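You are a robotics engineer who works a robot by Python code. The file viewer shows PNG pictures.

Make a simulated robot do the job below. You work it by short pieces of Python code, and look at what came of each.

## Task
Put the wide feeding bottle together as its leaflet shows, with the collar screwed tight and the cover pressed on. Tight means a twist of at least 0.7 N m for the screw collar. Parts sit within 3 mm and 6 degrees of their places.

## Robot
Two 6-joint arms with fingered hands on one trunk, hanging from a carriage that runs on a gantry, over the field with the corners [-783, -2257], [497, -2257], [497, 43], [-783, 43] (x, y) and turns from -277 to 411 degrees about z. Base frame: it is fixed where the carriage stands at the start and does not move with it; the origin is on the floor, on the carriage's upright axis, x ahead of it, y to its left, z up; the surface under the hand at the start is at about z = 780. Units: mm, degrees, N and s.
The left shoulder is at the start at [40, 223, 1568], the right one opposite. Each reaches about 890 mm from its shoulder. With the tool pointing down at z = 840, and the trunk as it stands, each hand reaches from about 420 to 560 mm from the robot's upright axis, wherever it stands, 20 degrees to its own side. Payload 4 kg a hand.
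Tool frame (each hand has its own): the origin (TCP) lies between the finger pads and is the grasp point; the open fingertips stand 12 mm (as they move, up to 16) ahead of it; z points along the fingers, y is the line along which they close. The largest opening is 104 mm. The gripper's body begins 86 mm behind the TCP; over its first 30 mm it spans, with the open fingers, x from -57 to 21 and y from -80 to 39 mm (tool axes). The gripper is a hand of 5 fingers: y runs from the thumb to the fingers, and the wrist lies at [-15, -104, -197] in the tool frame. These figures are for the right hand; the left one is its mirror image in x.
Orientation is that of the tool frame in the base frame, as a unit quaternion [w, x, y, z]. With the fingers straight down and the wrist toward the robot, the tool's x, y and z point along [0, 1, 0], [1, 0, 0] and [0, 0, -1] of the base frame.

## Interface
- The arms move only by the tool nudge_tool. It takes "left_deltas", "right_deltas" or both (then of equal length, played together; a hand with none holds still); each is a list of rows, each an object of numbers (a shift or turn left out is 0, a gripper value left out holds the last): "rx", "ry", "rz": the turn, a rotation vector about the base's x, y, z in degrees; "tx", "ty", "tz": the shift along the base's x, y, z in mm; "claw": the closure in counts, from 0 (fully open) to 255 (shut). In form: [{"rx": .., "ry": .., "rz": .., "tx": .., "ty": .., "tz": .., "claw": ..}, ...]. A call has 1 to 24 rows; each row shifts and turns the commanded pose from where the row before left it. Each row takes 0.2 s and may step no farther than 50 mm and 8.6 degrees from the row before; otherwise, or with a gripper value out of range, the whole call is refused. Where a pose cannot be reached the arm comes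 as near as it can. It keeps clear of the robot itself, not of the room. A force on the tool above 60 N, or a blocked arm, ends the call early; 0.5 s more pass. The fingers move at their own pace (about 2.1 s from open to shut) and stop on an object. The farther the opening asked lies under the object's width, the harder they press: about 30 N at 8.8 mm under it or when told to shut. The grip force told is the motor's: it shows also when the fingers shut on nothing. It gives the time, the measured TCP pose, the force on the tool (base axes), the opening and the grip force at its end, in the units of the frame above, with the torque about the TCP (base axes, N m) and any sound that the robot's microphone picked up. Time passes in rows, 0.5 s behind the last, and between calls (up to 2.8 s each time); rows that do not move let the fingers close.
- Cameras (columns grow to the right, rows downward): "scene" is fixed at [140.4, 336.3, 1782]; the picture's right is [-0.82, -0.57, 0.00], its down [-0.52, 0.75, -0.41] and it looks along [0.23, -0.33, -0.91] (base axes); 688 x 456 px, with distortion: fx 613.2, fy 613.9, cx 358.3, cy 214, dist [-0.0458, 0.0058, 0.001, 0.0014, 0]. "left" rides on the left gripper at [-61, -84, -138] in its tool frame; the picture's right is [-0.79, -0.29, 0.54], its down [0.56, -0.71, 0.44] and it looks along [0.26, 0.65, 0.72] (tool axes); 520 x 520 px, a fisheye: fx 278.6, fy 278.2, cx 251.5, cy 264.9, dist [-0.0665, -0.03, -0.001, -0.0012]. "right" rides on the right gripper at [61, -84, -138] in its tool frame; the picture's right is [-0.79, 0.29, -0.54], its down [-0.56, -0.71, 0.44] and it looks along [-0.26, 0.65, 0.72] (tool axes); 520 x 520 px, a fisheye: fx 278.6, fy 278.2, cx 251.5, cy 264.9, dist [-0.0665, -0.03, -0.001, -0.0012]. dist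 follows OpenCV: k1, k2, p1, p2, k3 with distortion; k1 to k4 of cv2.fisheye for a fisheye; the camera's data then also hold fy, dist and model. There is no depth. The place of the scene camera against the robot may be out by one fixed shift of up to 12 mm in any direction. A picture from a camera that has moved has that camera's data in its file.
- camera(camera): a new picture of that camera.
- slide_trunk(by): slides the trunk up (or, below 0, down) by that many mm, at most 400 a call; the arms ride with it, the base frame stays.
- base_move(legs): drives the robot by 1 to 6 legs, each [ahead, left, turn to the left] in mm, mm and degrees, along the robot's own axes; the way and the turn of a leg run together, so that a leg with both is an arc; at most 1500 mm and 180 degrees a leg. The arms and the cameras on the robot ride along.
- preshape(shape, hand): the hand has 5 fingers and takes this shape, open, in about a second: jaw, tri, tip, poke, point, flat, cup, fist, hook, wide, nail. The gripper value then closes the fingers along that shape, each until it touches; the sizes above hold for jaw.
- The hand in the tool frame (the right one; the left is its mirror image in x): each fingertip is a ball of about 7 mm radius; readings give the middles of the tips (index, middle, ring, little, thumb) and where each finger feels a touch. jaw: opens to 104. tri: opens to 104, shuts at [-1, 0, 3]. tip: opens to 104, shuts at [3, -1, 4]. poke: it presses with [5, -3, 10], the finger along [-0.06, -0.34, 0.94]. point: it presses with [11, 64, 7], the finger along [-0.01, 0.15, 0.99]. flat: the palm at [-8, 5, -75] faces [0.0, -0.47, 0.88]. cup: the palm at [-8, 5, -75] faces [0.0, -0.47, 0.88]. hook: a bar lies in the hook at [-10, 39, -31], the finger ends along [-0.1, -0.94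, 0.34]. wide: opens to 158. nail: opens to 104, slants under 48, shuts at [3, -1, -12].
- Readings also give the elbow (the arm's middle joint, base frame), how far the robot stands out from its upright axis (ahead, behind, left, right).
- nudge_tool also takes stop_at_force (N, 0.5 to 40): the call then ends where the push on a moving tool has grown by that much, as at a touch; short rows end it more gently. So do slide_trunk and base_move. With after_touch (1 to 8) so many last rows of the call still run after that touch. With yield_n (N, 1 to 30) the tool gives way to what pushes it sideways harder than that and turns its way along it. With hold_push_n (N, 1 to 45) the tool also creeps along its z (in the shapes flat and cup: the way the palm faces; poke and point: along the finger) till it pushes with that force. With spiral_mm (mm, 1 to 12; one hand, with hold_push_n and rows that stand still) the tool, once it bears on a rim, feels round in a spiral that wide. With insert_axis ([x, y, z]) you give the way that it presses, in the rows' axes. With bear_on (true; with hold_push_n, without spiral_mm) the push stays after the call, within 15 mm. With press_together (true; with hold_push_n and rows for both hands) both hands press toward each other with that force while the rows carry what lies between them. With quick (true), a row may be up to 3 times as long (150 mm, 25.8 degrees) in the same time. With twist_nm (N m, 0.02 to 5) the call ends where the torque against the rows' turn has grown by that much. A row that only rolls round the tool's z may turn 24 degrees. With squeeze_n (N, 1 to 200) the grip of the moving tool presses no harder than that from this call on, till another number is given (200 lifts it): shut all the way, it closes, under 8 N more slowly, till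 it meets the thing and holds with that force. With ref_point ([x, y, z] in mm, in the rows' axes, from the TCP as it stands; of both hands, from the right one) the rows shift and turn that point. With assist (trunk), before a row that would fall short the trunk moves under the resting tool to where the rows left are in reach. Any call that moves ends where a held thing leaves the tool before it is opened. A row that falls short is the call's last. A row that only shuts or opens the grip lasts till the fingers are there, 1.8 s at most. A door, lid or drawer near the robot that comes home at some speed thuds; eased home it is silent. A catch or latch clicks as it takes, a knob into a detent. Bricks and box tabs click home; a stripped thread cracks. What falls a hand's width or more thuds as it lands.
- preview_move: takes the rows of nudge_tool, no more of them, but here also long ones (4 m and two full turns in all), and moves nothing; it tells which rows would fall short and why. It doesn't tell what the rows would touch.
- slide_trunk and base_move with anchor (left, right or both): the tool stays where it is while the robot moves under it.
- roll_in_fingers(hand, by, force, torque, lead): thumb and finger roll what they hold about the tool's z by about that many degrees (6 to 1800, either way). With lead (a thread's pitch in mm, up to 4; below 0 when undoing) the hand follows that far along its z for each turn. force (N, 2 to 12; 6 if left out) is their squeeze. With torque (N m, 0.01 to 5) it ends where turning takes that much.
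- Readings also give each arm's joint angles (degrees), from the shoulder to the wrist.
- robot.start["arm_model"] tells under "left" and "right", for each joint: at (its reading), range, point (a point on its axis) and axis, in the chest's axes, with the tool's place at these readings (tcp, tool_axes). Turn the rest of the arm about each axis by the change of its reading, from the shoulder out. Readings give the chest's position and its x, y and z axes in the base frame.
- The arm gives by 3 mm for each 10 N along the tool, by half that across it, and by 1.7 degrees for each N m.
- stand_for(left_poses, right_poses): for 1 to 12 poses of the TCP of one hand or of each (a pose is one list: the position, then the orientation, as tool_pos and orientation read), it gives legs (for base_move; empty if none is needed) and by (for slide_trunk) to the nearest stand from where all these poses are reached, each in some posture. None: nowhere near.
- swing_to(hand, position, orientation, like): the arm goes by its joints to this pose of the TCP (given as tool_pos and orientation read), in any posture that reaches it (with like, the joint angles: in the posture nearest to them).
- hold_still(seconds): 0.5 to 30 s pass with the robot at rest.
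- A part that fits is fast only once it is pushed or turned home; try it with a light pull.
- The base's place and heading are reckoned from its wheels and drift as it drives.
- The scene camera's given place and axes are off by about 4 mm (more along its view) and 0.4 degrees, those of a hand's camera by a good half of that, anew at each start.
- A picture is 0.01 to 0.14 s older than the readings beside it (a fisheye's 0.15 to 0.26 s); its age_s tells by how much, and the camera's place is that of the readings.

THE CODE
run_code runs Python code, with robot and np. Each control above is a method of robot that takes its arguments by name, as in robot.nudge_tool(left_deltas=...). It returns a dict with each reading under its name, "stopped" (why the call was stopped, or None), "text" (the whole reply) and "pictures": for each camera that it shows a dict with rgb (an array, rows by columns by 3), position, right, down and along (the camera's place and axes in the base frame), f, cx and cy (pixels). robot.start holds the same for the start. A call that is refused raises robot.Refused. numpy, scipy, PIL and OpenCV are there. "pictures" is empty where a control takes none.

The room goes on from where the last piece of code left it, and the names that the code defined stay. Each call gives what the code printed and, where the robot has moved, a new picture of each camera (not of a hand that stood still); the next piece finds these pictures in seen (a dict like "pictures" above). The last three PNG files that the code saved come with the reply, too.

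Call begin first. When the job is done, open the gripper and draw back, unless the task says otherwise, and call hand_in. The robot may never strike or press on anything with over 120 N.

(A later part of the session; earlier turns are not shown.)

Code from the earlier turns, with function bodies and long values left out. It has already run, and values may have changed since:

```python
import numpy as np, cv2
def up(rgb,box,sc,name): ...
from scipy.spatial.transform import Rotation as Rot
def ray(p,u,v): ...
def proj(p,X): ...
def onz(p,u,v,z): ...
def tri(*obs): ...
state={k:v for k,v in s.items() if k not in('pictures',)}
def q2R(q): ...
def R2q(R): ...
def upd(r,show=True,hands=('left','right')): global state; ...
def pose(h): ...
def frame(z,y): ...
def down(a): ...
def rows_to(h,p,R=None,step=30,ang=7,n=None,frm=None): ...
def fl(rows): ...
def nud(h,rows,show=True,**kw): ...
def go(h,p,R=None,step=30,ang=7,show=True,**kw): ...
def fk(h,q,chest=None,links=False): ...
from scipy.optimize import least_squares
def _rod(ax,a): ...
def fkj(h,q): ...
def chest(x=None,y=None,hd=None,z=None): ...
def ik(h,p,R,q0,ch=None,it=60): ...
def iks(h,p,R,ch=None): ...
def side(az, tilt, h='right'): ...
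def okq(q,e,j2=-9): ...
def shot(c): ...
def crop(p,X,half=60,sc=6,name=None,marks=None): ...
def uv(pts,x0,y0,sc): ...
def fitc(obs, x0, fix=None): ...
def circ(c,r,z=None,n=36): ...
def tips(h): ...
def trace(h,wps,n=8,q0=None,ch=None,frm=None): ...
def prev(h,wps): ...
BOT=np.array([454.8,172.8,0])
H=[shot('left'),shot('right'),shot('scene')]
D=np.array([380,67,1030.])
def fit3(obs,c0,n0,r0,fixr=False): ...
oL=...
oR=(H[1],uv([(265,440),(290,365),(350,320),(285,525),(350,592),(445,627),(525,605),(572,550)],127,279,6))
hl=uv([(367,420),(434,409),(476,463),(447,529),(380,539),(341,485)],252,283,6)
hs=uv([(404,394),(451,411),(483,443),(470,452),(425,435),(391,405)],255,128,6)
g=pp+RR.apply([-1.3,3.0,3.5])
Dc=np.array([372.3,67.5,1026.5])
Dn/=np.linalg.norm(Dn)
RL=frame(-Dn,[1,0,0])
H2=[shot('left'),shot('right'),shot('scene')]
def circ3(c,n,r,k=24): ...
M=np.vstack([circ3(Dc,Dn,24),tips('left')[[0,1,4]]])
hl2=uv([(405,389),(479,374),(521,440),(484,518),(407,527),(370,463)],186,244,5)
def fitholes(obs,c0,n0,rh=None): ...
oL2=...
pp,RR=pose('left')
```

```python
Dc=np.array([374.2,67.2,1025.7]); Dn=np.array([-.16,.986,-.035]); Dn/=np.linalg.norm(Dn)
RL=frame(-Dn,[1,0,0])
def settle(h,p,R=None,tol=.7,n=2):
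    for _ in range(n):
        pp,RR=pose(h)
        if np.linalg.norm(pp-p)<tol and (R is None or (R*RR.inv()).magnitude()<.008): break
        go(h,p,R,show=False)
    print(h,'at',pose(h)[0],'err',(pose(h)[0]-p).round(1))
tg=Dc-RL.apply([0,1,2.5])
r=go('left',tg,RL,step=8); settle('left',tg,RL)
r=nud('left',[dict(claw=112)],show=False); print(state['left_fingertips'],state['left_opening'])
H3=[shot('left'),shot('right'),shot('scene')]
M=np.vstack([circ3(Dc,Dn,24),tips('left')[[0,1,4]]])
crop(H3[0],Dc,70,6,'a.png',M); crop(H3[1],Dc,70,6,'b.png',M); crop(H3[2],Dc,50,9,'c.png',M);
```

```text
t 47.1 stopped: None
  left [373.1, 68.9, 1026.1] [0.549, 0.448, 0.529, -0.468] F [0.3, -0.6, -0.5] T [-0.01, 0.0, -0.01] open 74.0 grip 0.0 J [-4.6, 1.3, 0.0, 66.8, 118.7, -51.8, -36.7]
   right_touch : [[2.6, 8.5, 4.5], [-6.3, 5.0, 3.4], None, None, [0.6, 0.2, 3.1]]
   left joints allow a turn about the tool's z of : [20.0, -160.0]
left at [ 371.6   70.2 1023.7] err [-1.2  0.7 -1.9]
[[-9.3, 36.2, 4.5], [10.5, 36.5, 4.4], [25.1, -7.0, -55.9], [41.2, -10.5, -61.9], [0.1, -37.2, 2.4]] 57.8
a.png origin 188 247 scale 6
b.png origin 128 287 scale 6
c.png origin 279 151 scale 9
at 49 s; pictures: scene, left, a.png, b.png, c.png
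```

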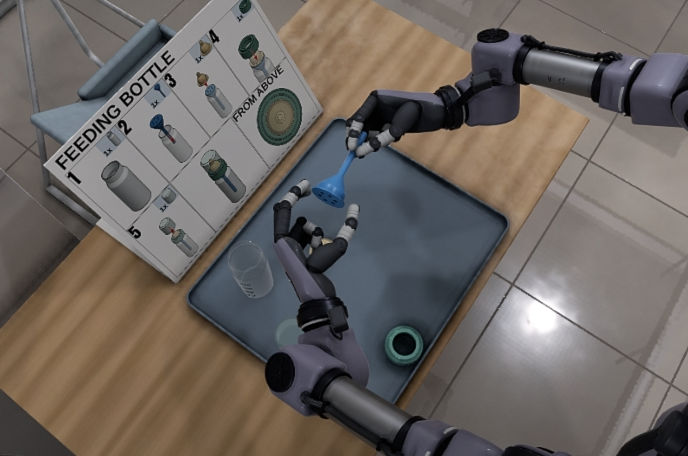

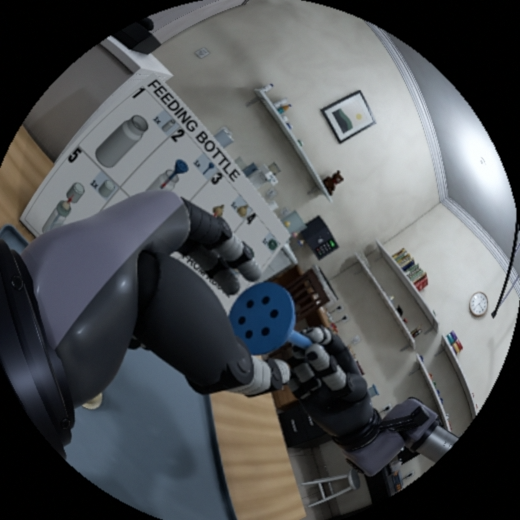

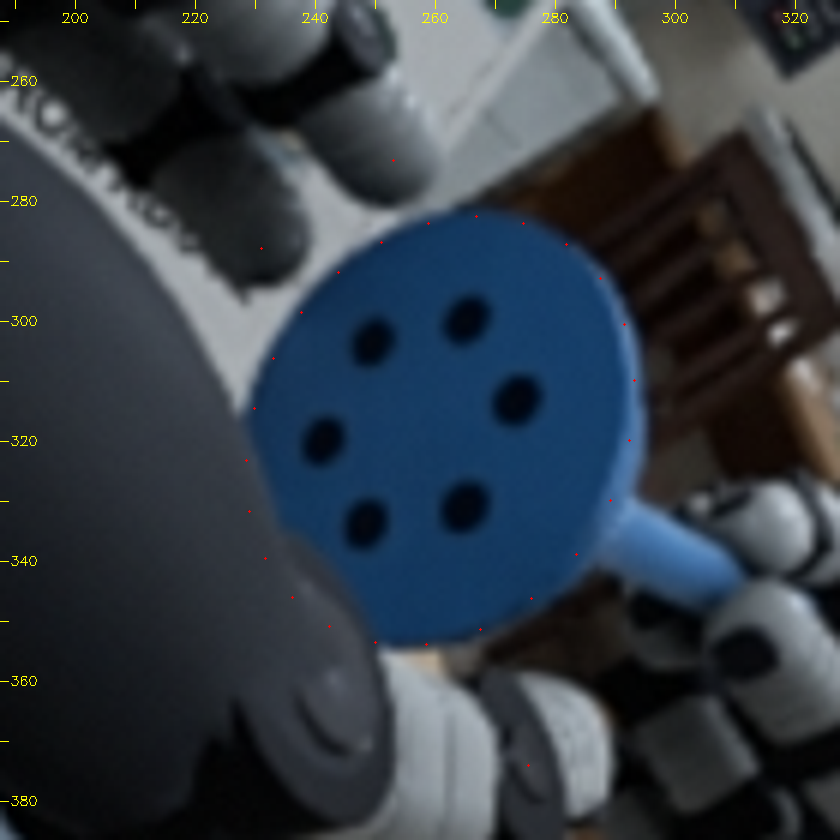

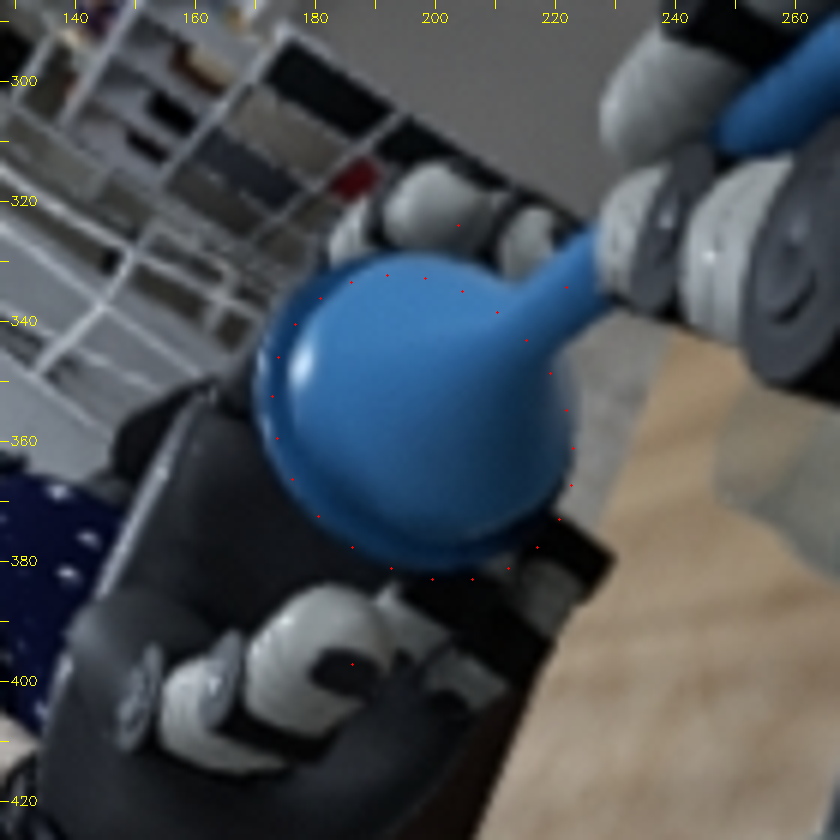

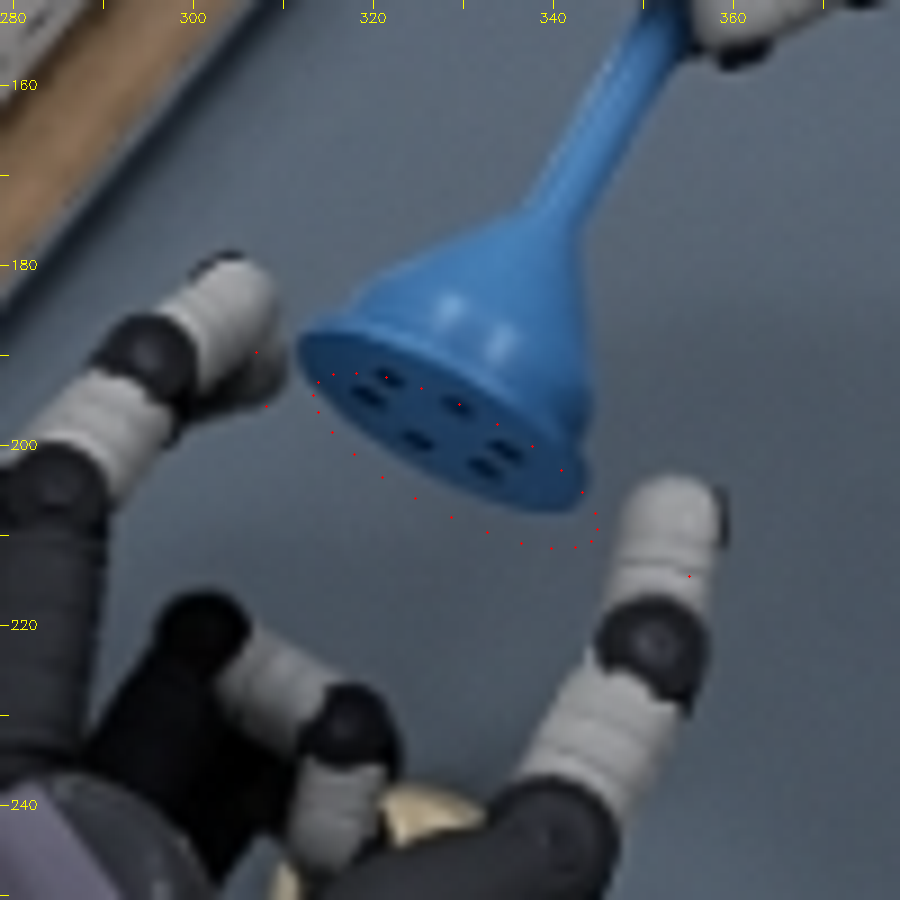

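```python
r=nud('left',[dict(tx=0.7,ty=-0.6,tz=1.2)])
pp,RR=pose('left'); print(RR.inv().apply(Dc-pp))
r=nud('left',[dict(claw=255),{},{},{},{}],squeeze_n=7); print(state['left_fingertips'])
H3=[shot('left'),shot('right'),shot('scene')]
M=np.vstack([circ3(Dc,Dn,24),tips('left')[[0,1,4]]])
crop(H3[0],Dc,70,6,'a.png',M); crop(H3[1],Dc,70,6,'b.png',M); crop(H3[2],Dc,50,9,'c.png');
```

```text
t 49.8 stopped: None
  left [372.5, 68.9, 1025.8] [0.547, 0.448, 0.531, -0.468] F [0.5, 0.4, -0.1] T [-0.04, -0.02, 0.02] open 57.6 grip 0.0 J [-5.0, 1.3, 0.0, 67.7, 118.1, -51.4, -35.7]
   right_touch : [[2.5, 8.0, 3.6], [-6.2, 4.8, 4.1], None, None, [0.2, 0.9, 2.0]]
   left joints allow a turn about the tool's z of : [20.0, -160.0]
[0.15962566 1.40418364 1.94750814]
t 52.0 stopped: None
  left [372.5, 68.7, 1025.6] [0.547, 0.448, 0.531, -0.468] F [0.7, -0.5, 0.1] T [0.0, 0.02, 0.0] open 41.6 grip 7.6 J [-5.0, 1.3, 0.0, 67.7, 118.1, -51.4, -35.7]
   left_mean force : [0.17, -0.1, 0.0]
   left_touch : [[-6.9, 21.8, 3.8], [6.9, 22.5, 3.9], None, None, [1.4, -24.1, 2.8]]
   right_mean force : [0.01, 0.21, -0.12]
   right_touch : [[3.1, 6.9, 3.7], [-6.1, 5.0, 4.4], None, None, [0.2, 1.0, 2.9]]
   left joints allow a turn about the tool's z of : [20.0, -160.0]
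[[-7.7, 26.8, 4.2], [9.2, 27.0, 4.7], [27.0, -5.8, -64.7], [42.6, -9.6, -69.4], [0.0, -30.3, 3.5]]
a.png origin 185 247 scale 6
b.png origin 128 287 scale 6
c.png origin 279 151 scale 9
at 52 s; pictures: scene, left, a.png, b.png, c.png
```

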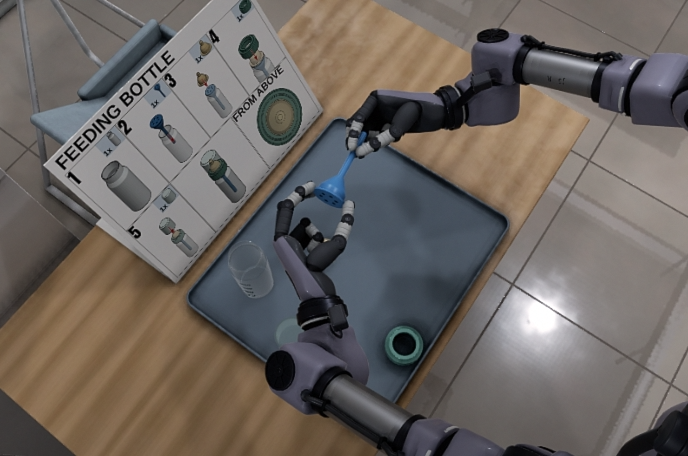

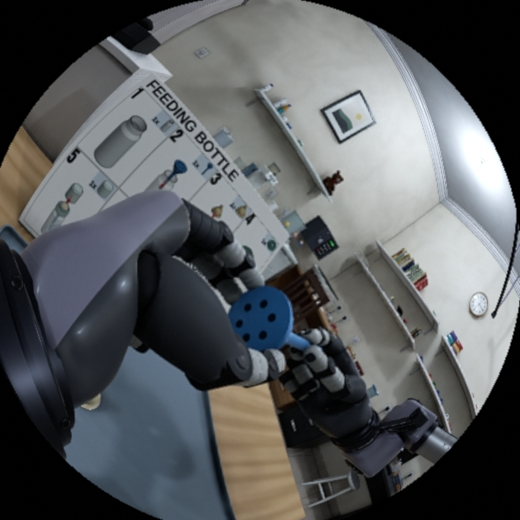

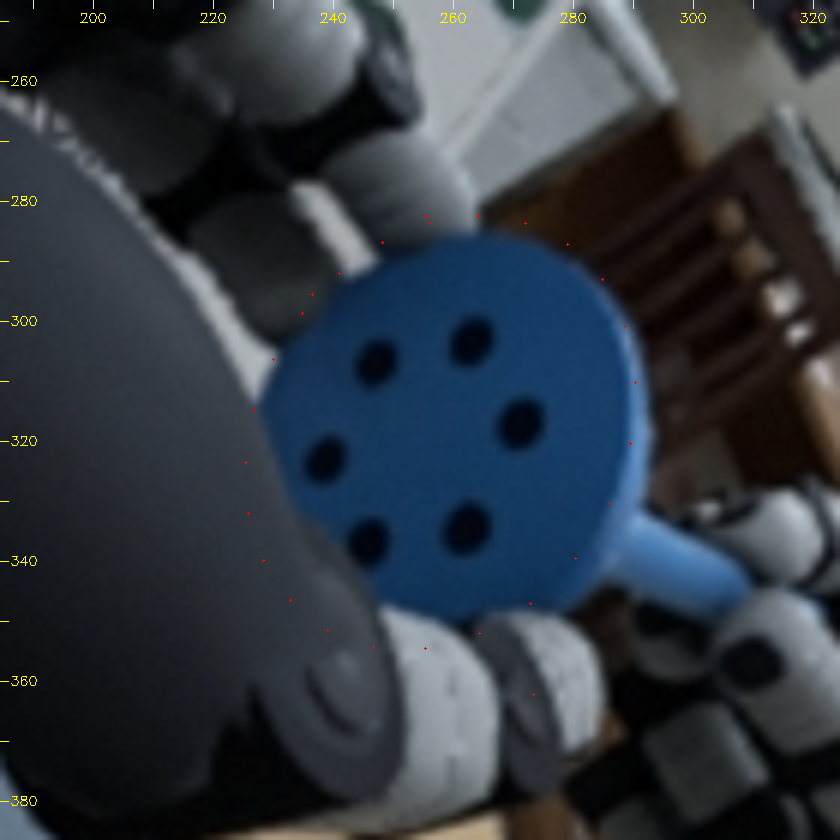

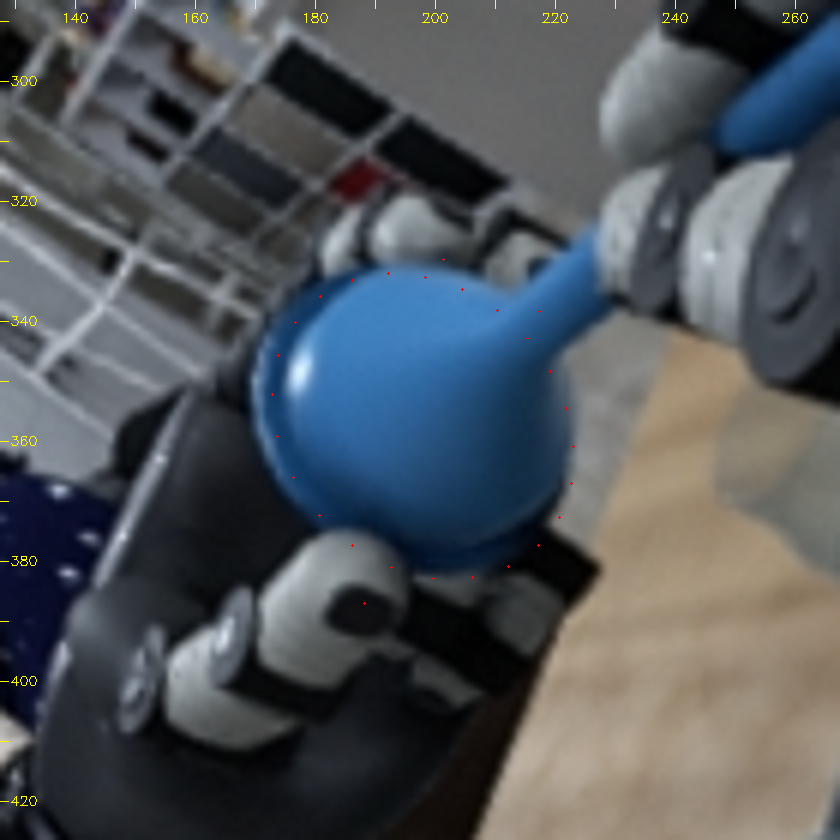

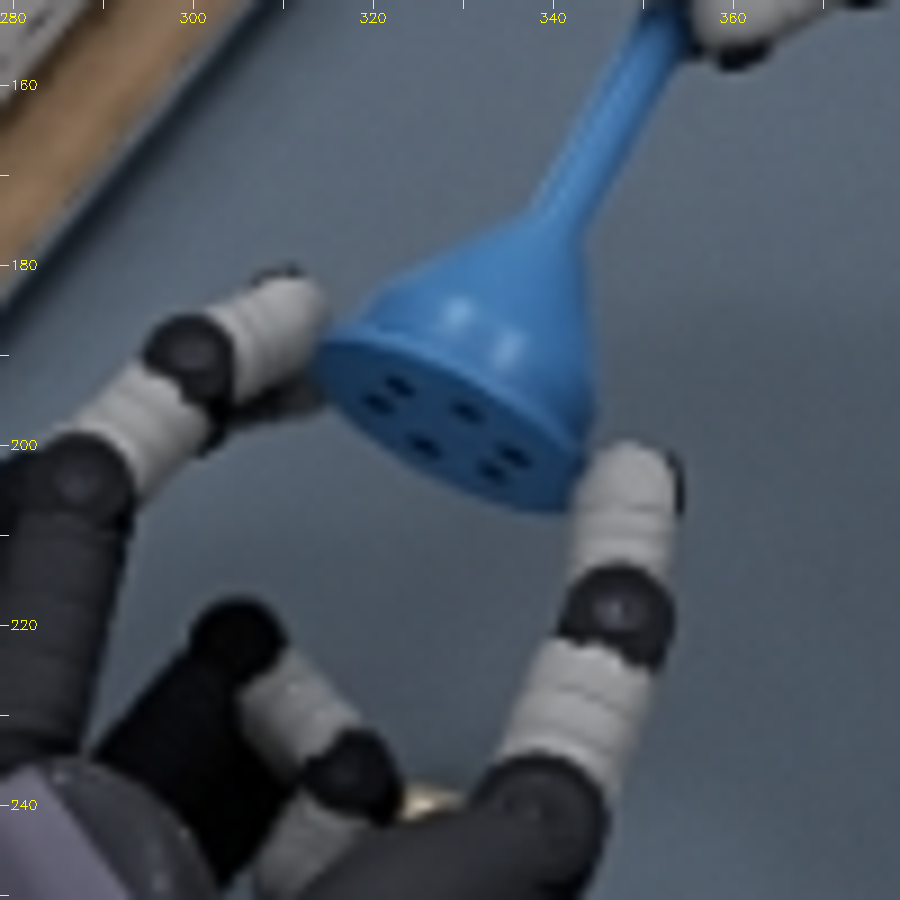

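```python
r=nud('left',[dict(claw=255),{},{}],squeeze_n=12)
r=nud('right',[dict(claw=170),{}])
r=nud('right',[dict(tx=1,ty=-15)]*4)
H4=[shot('left'),shot('right'),shot('scene')]
crop(H4[0],Dc,70,6,'a.png'); crop(H4[1],Dc-[0,40,0],70,6,'b.png'); crop(H4[2],Dc-[0,40,0],70,6,'c.png');
```

```text
t 52.7 stopped: None
  left [372.5, 68.8, 1025.6] [0.547, 0.448, 0.531, -0.468] F [0.5, 0.0, 0.2] T [0.01, -0.01, -0.01] open 39.7 grip 12.0 J [-5.0, 1.3, 0.0, 67.7, 118.1, -51.4, -35.7]
   left_mean force : [0.15, -0.26, 0.0]
   left_touch : [[-6.9, 22.7, 3.9], [8.4, 21.5, 4.2], None, None, [-0.6, -23.8, 2.8]]
   right_mean force : [-0.64, 0.4, -0.5]
   right_touch : [[3.0, 7.0, 3.9], [-6.0, 4.6, 5.0], None, None, [0.0, 0.5, 3.5]]
   left joints allow a turn about the tool's z of : [20.0, -160.0]
t 54.5 stopped: None
  right [379.1, -16.9, 1030.5] [-0.498, 0.5, 0.5, 0.502] F [0.5, -1.5, 0.8] T [0.02, -0.02, 0.01] open 34.3 grip 0.1 J [-0.4, 5.7, 0.0, 65.7, 112.6, -58.8, -29.5]
   left_mean force : [0.35, -0.01, 0.17]
   left_touch : [[-7.5, 21.5, 4.1], [8.0, 21.7, 3.9], None, None, [0.6, -23.0, 1.8]]
   right_mean force : [0.02, 0.02, -0.15]
   right joints allow a turn about the tool's z of : [150.0, -20.0]
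t 55.9 stopped: None
  right [383.8, -77.1, 1032.1] [-0.498, 0.5, 0.5, 0.502] F [-1.0, -1.1, 0.4] T [0.0, -0.03, 0.0] open 34.3 grip 0.1 J [1.5, 12.2, 0.0, 61.7, 118.6, -62.6, -30.1]
   left_touch : [[-6.9, 23.1, 4.0], [8.2, 21.3, 4.3], None, None, [0.0, -23.4, 2.4]]
   right joints allow a turn about the tool's z of : [140.0, -20.0]
a.png origin 186 247 scale 6
b.png origin 117 293 scale 6
c.png origin 275 110 scale 6
at 56 s; pictures: scene, right, a.png, b.png, c.png
```

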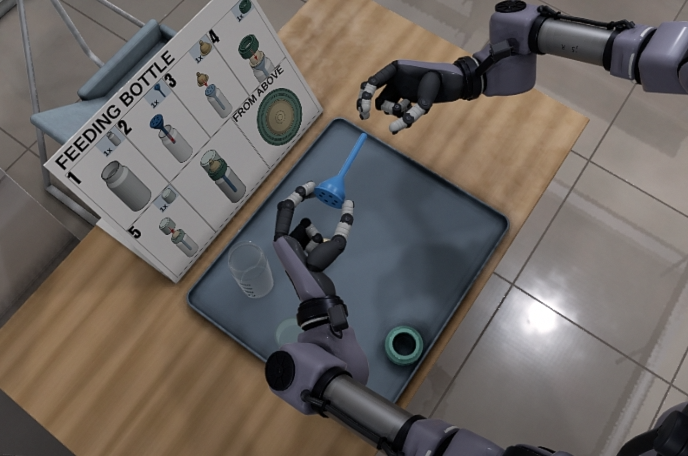

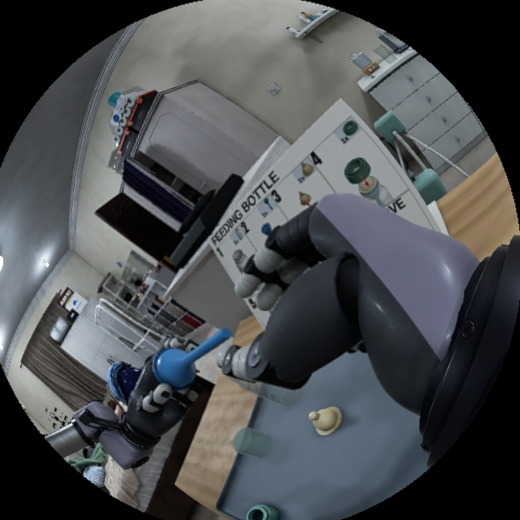

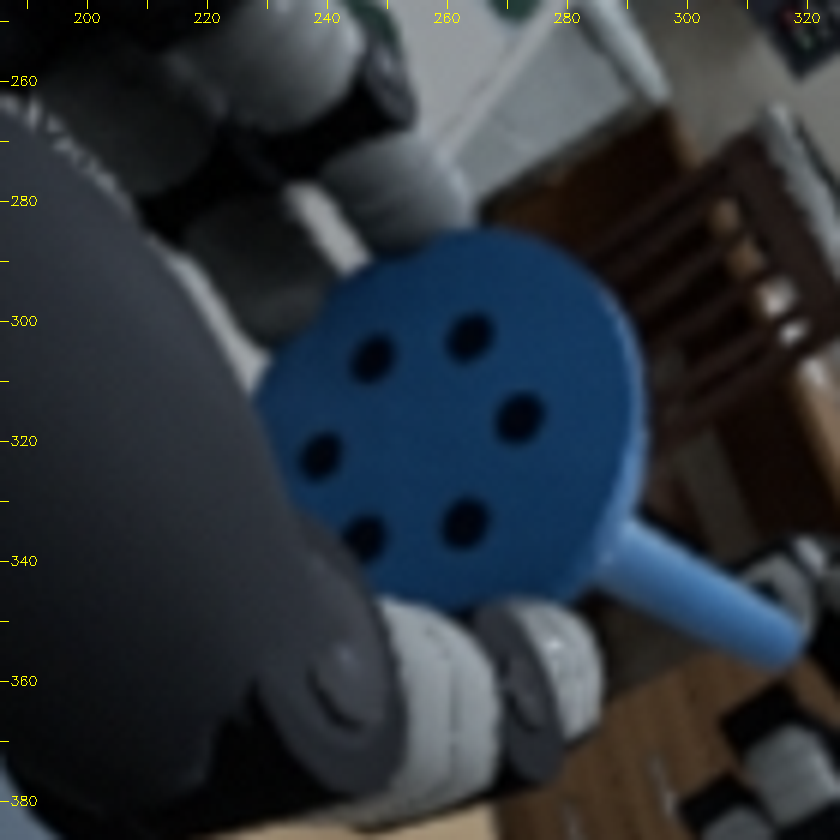

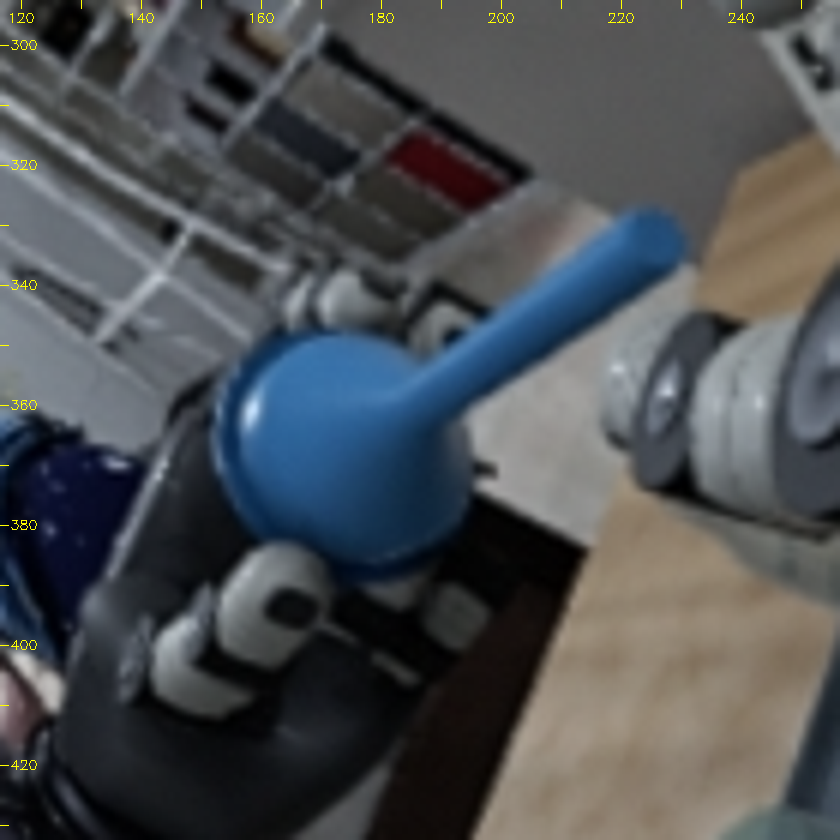

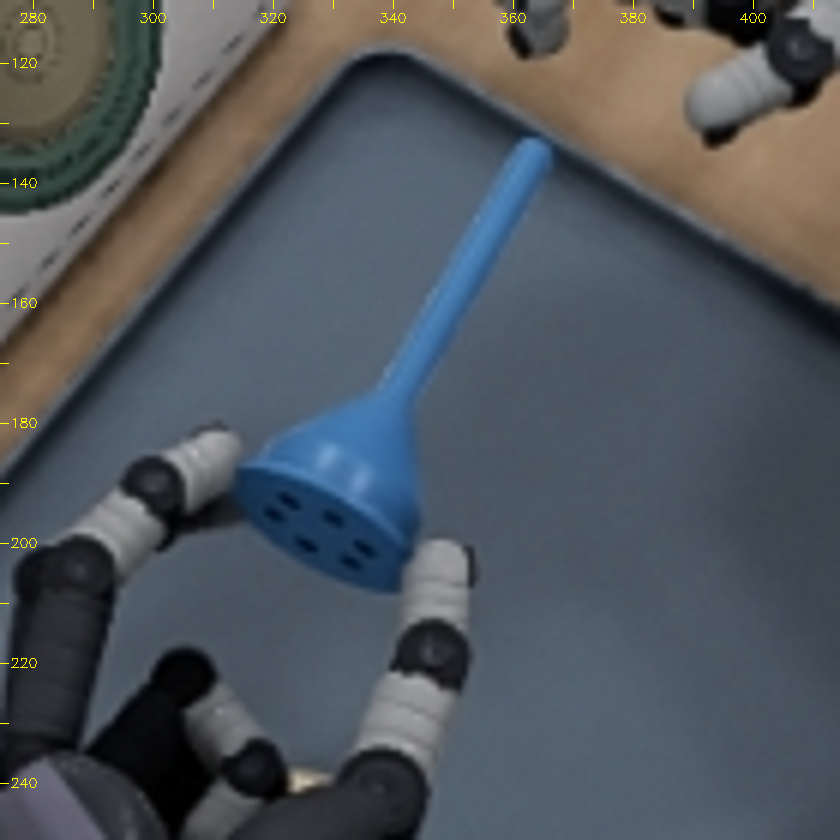

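```python
wl=[([410,180,1060],side(-80,45,'left')),(BOT+[0,0,1050],down(-55))]
trace('left',wl+[(BOT+[0,0,917],down(-55))]); prev('left',wl+[(BOT+[0,0,917],down(-55))])
```

```text
left 2 [ -9.8   2.3  84.5  97.  -43.1 -19.5] 0
    left 4 [-11.9   1.7  95.5  73.1 -41.7  -3.4] 0
    left 6 [-12.1   0.5 102.3  52.  -45.2   8. ] 0
    left 8 [-10.7  -0.8 106.4  35.  -51.1  14.1] 0
    left 2 [-5.000e+00 -1.000e-01  1.037e+02  3.670e+01 -5.950e+01 -3.200e+00] 0
    left 4 [  0.7  -1.3 100.4  34.8 -68.  -20.1] 0
    left 6 [  6.   -4.2  96.6  29.7 -75.6 -37.1] 0
    left 8 [ 10.4  -8.   92.4  22.  -81.  -54.4] 0
    left 2 [ 10.4  -7.3  86.5  23.2 -75.6 -56.7] 0
    left 4 [ 11.   -6.7  79.8  24.6 -70.  -59.3] 0
    left 6 [ 12.4  -6.   72.   26.5 -64.2 -62.3] 0
    left 8 [ 14.7  -5.4  62.8  28.9 -58.  -66. ] 0
every row is in reach
left fingertips at the last pose, as now bent (base frame): [[463.0, 146.0, 913.0], [477.0, 157.0, 913.0], [473.0, 192.0, 983.0], [485.0, 203.0, 987.0], [436.0, 196.0, 914.0]]
at 56 s; pictures: scene
```

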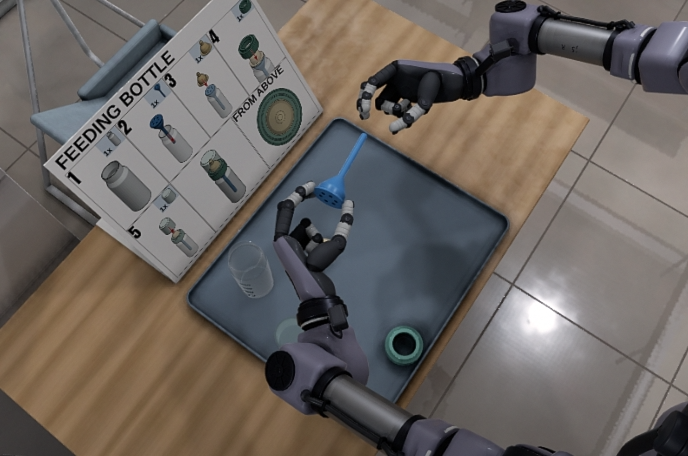

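```python
for p_,R_ in wl: r=go('left',p_,R_,step=20,ang=5)
r=go('right',[430,-50,930],down(50),step=25)
H5=[shot('left'),shot('right'),shot('scene')]
pp,RR=pose('left')
M=np.vstack([circ(BOT+[0,0,913],24),pp+RR.apply(circ([0,0,110],4,n=8)),pp+RR.apply(circ([0,-1,2.5],24))])
crop(H5[0],BOT+[0,0,970],80,6,'a.png',M); crop(H5[1],BOT+[0,0,960],90,5,'b.png',M);
```

```text
t 58.3 stopped: None
  left [408.9, 179.5, 1061.2] [0.294, 0.592, 0.708, -0.248] F [0.4, 0.8, -0.9] T [0.0, -0.01, -0.01] open 38.7 grip 12.0 J [-11.0, -0.8, 0.0, 106.7, 35.3, -51.0, 14.2]
   left_touch : [[-6.9, 21.9, 3.5], [7.7, 21.6, 3.7], None, None, [0.8, -23.7, 3.8]]
   left joints allow a turn about the tool's z of : [150.0, -30.0]
t 62.0 stopped: None
  left [455.0, 172.0, 1049.0] [0.0, 0.954, 0.301, 0.0] F [-0.2, -0.5, -0.1] T [0.0, 0.03, 0.04] open 39.1 grip 11.9 J [10.3, -8.1, 0.0, 92.3, 21.9, -80.9, -54.4]
   left_touch : [[-7.2, 23.3, 3.3], [7.7, 21.7, 4.0], None, None, [1.6, -23.6, 3.3]]
   left joints allow a turn about the tool's z of : [130.0, -10.0]
t 65.5 stopped: None
  right [429.0, -51.2, 929.2] [-0.008, 0.346, 0.938, 0.011] F [0.1, -0.1, 0.2] T [0.0, 0.01, 0.0] open 34.3 grip 0.1 J [7.6, -11.4, 0.0, 72.7, 21.0, -57.6, -57.6]
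   left_touch : [[-7.2, 21.9, 4.4], [8.4, 21.2, 4.1], None, None, [0.4, -23.7, 3.8]]
   right joints allow a turn about the tool's z of : [0.0, -60.0]
a.png origin 222 267 scale 6
b.png origin 127 3 scale 5
at 65 s; pictures: scene, right, left, a.png, b.png
```

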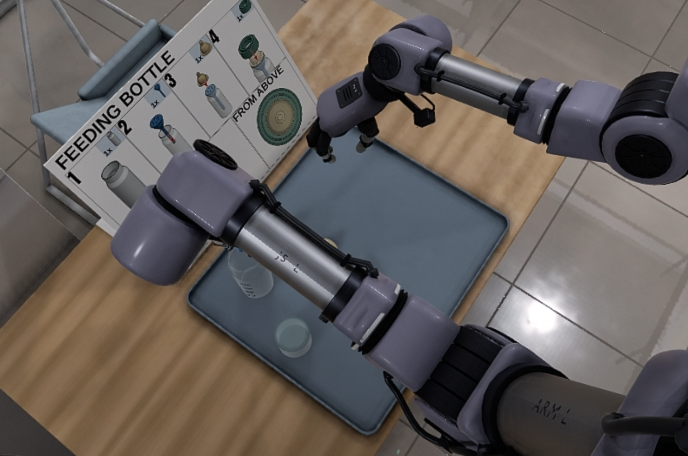

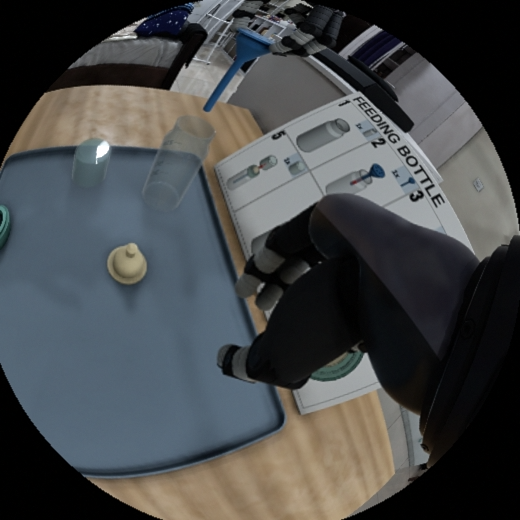

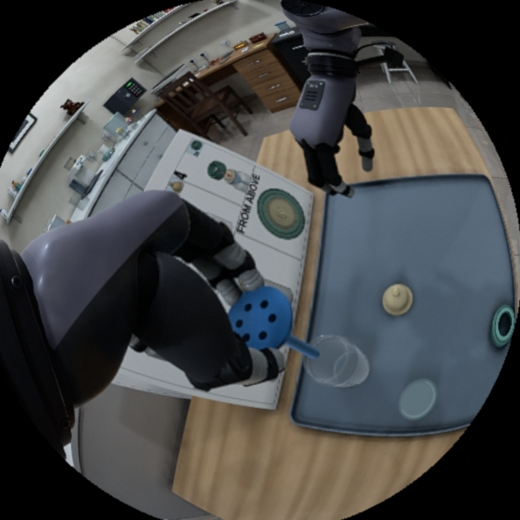

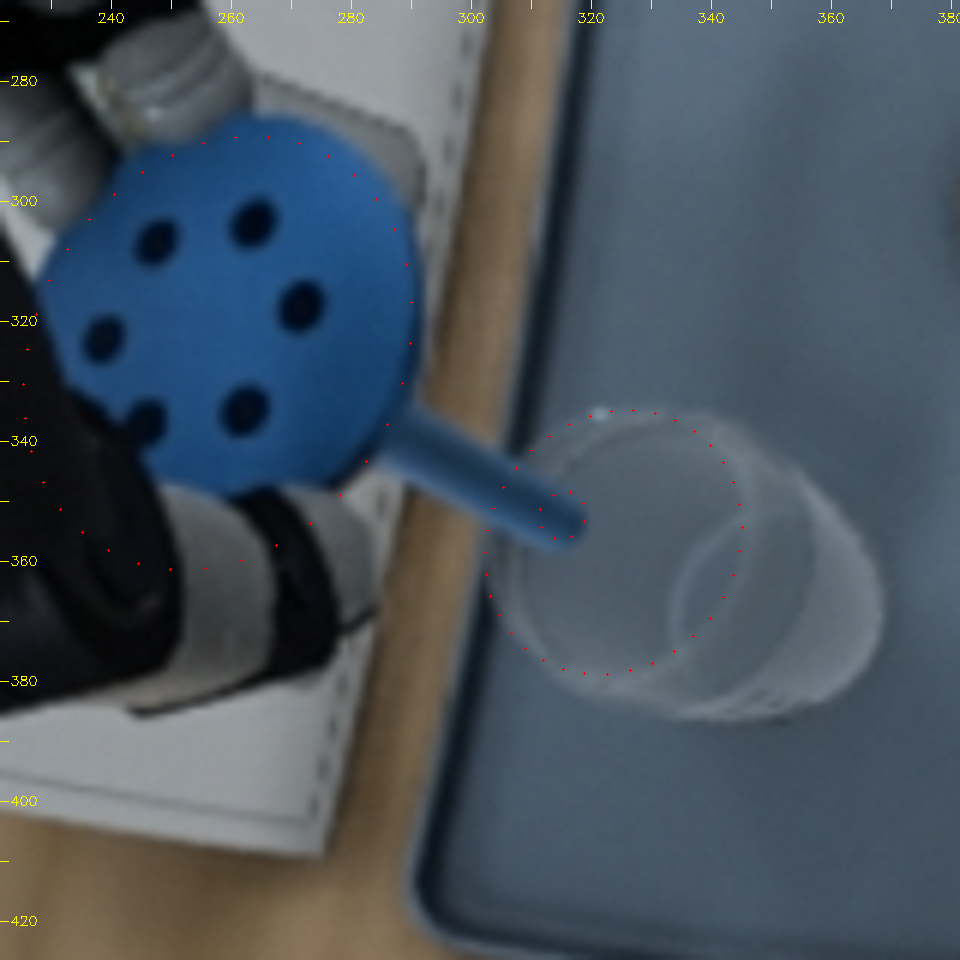

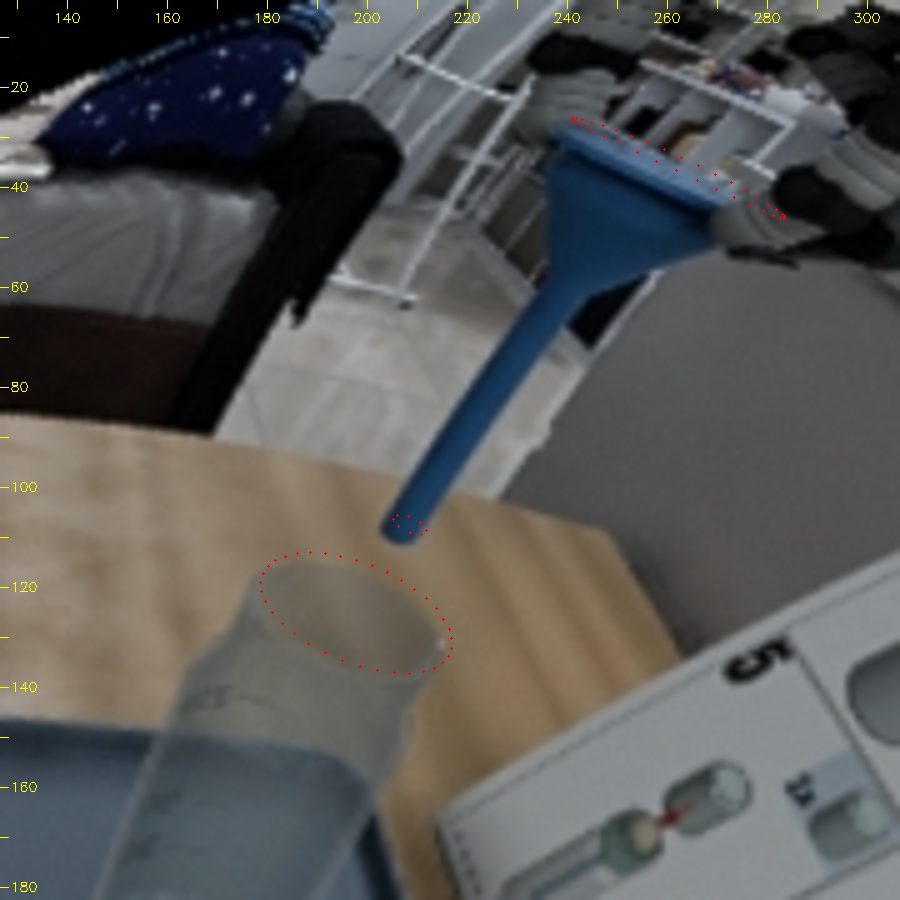

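```python
r=go('left',BOT+[0,0,937],down(-55),step=12,stop_at_force=3)
H5=[shot('left'),shot('right')]
pp,RR=pose('left')
M=np.vstack([circ(BOT+[0,0,913],24),pp+RR.apply(circ([0,0,110],4,n=8)),pp+RR.apply(circ([0,0,3],24))])
crop(H5[0],BOT+[0,0,910],80,6,'a.png',M); crop(H5[1],BOT+[0,0,900],60,8,'b.png',M);
```

```text
t 70.4 stopped: None
  left [456.0, 174.2, 936.2] [-0.001, 0.954, 0.301, -0.001] F [-0.6, -1.8, -0.4] T [-0.01, 0.01, 0.02] open 39.1 grip 12.3 J [13.4, -5.6, 0.0, 68.2, 27.5, -61.8, -63.8]
   left_touch : [[-7.1, 22.3, 3.5], [7.5, 21.9, 4.8], None, None, [-0.3, -24.2, 2.9]]
   left joints allow a turn about the tool's z of : [50.0, -30.0]
a.png origin 196 251 scale 6
b.png origin 132 72 scale 8
at 70 s; pictures: scene, left, a.png, b.png
```

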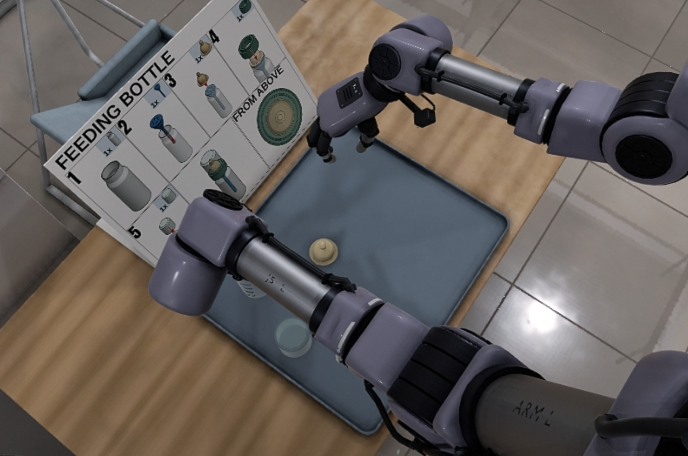

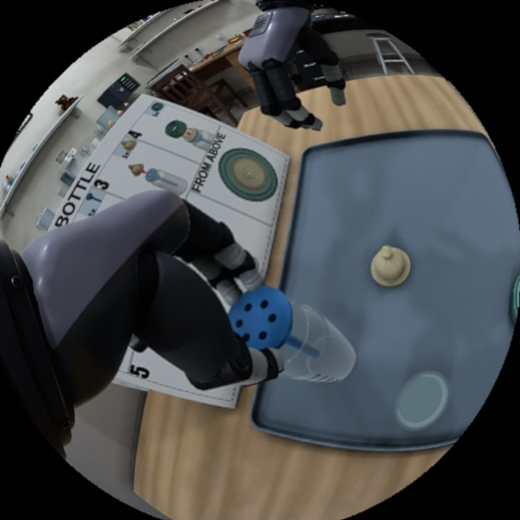

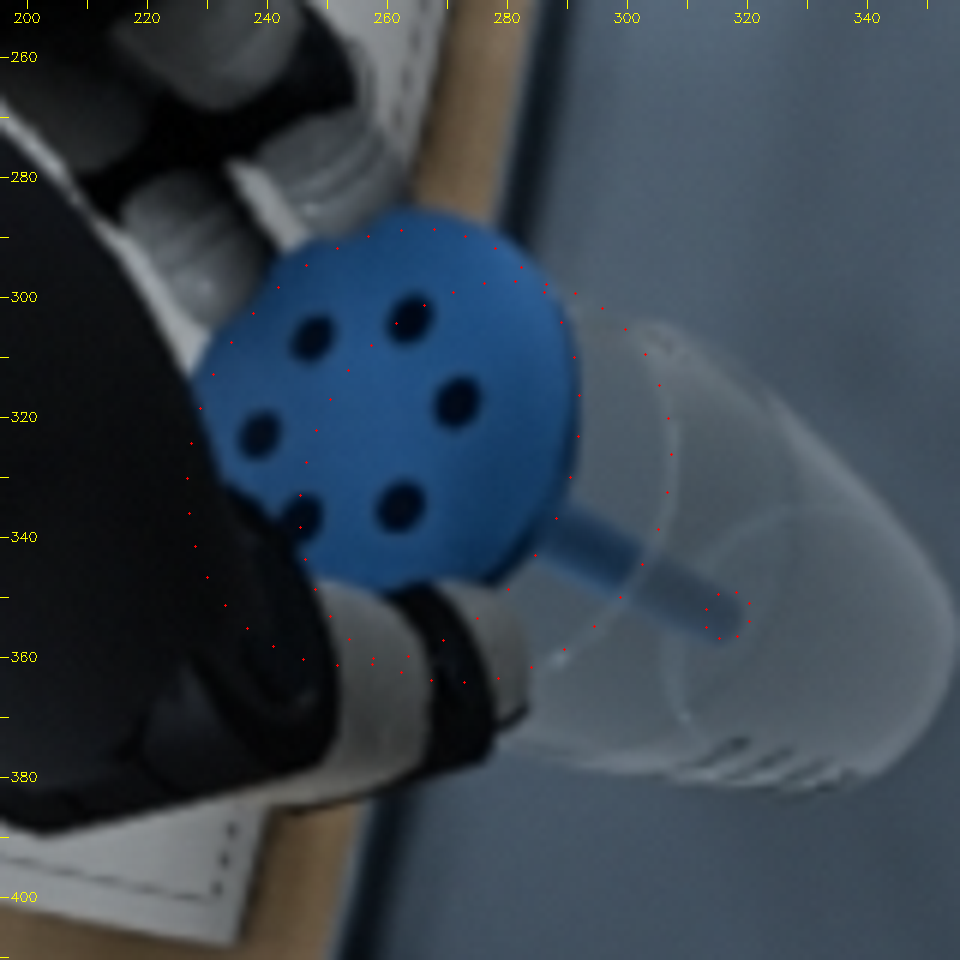

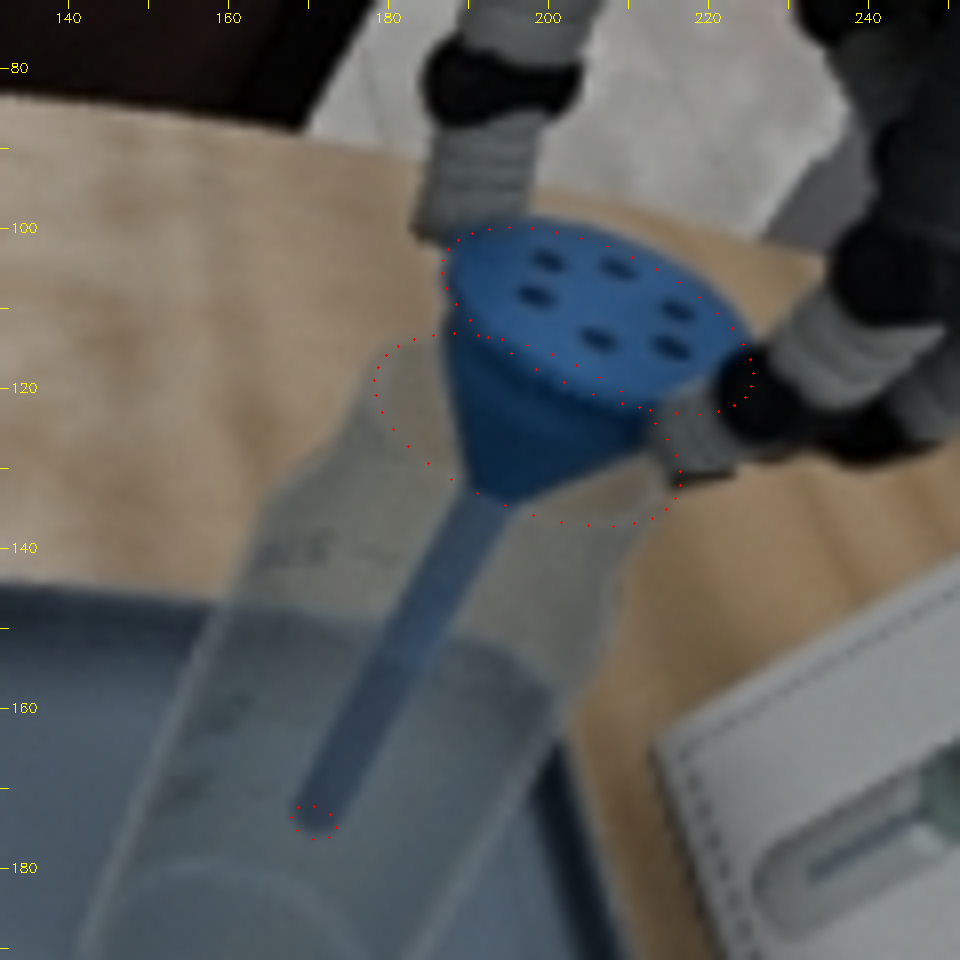

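```python
r=nud('left',[dict(tx=-1.3,ty=0.2,tz=-2)]+[dict(tz=-2)]*10,stop_at_force=2)
H5=[shot('left'),shot('right')]
pp,RR=pose('left')
M=np.vstack([circ(BOT+[0,0,913],24),circ(BOT+[0,0,787],28)])
crop(H5[0],BOT+[0,0,880],80,6,'a.png',M); crop(H5[1],BOT+[0,0,880],60,8,'b.png',M);
```

```text
t 73.1 stopped: stopped in row 11 (left hand): the force on the tool changed by as much as was asked; the commanded pose now lies on the row's line, as far along as the tool got
  left [453.9, 174.8, 919.2] [-0.001, 0.954, 0.301, 0.0] F [0.4, -0.5, 2.2] T [0.0, 0.02, -0.02] open 39.4 grip 11.8 J [14.2, -5.3, 0.0, 64.0, 28.7, -58.7, -65.7]
   left_touch : [[-7.2, 21.8, 4.6], [7.8, 22.0, 3.9], None, None, [-0.1, -24.0, 3.0]]
   left joints allow a turn about the tool's z of : [40.0, -30.0]
   stopped in row 11 (left hand) : the force on the tool changed by as much as was asked; the commanded pose now lies on the row's line, as far along as the tool got
a.png origin 202 255 scale 6
b.png origin 126 85 scale 8
at 73 s; pictures: scene, left, a.png, b.png
```

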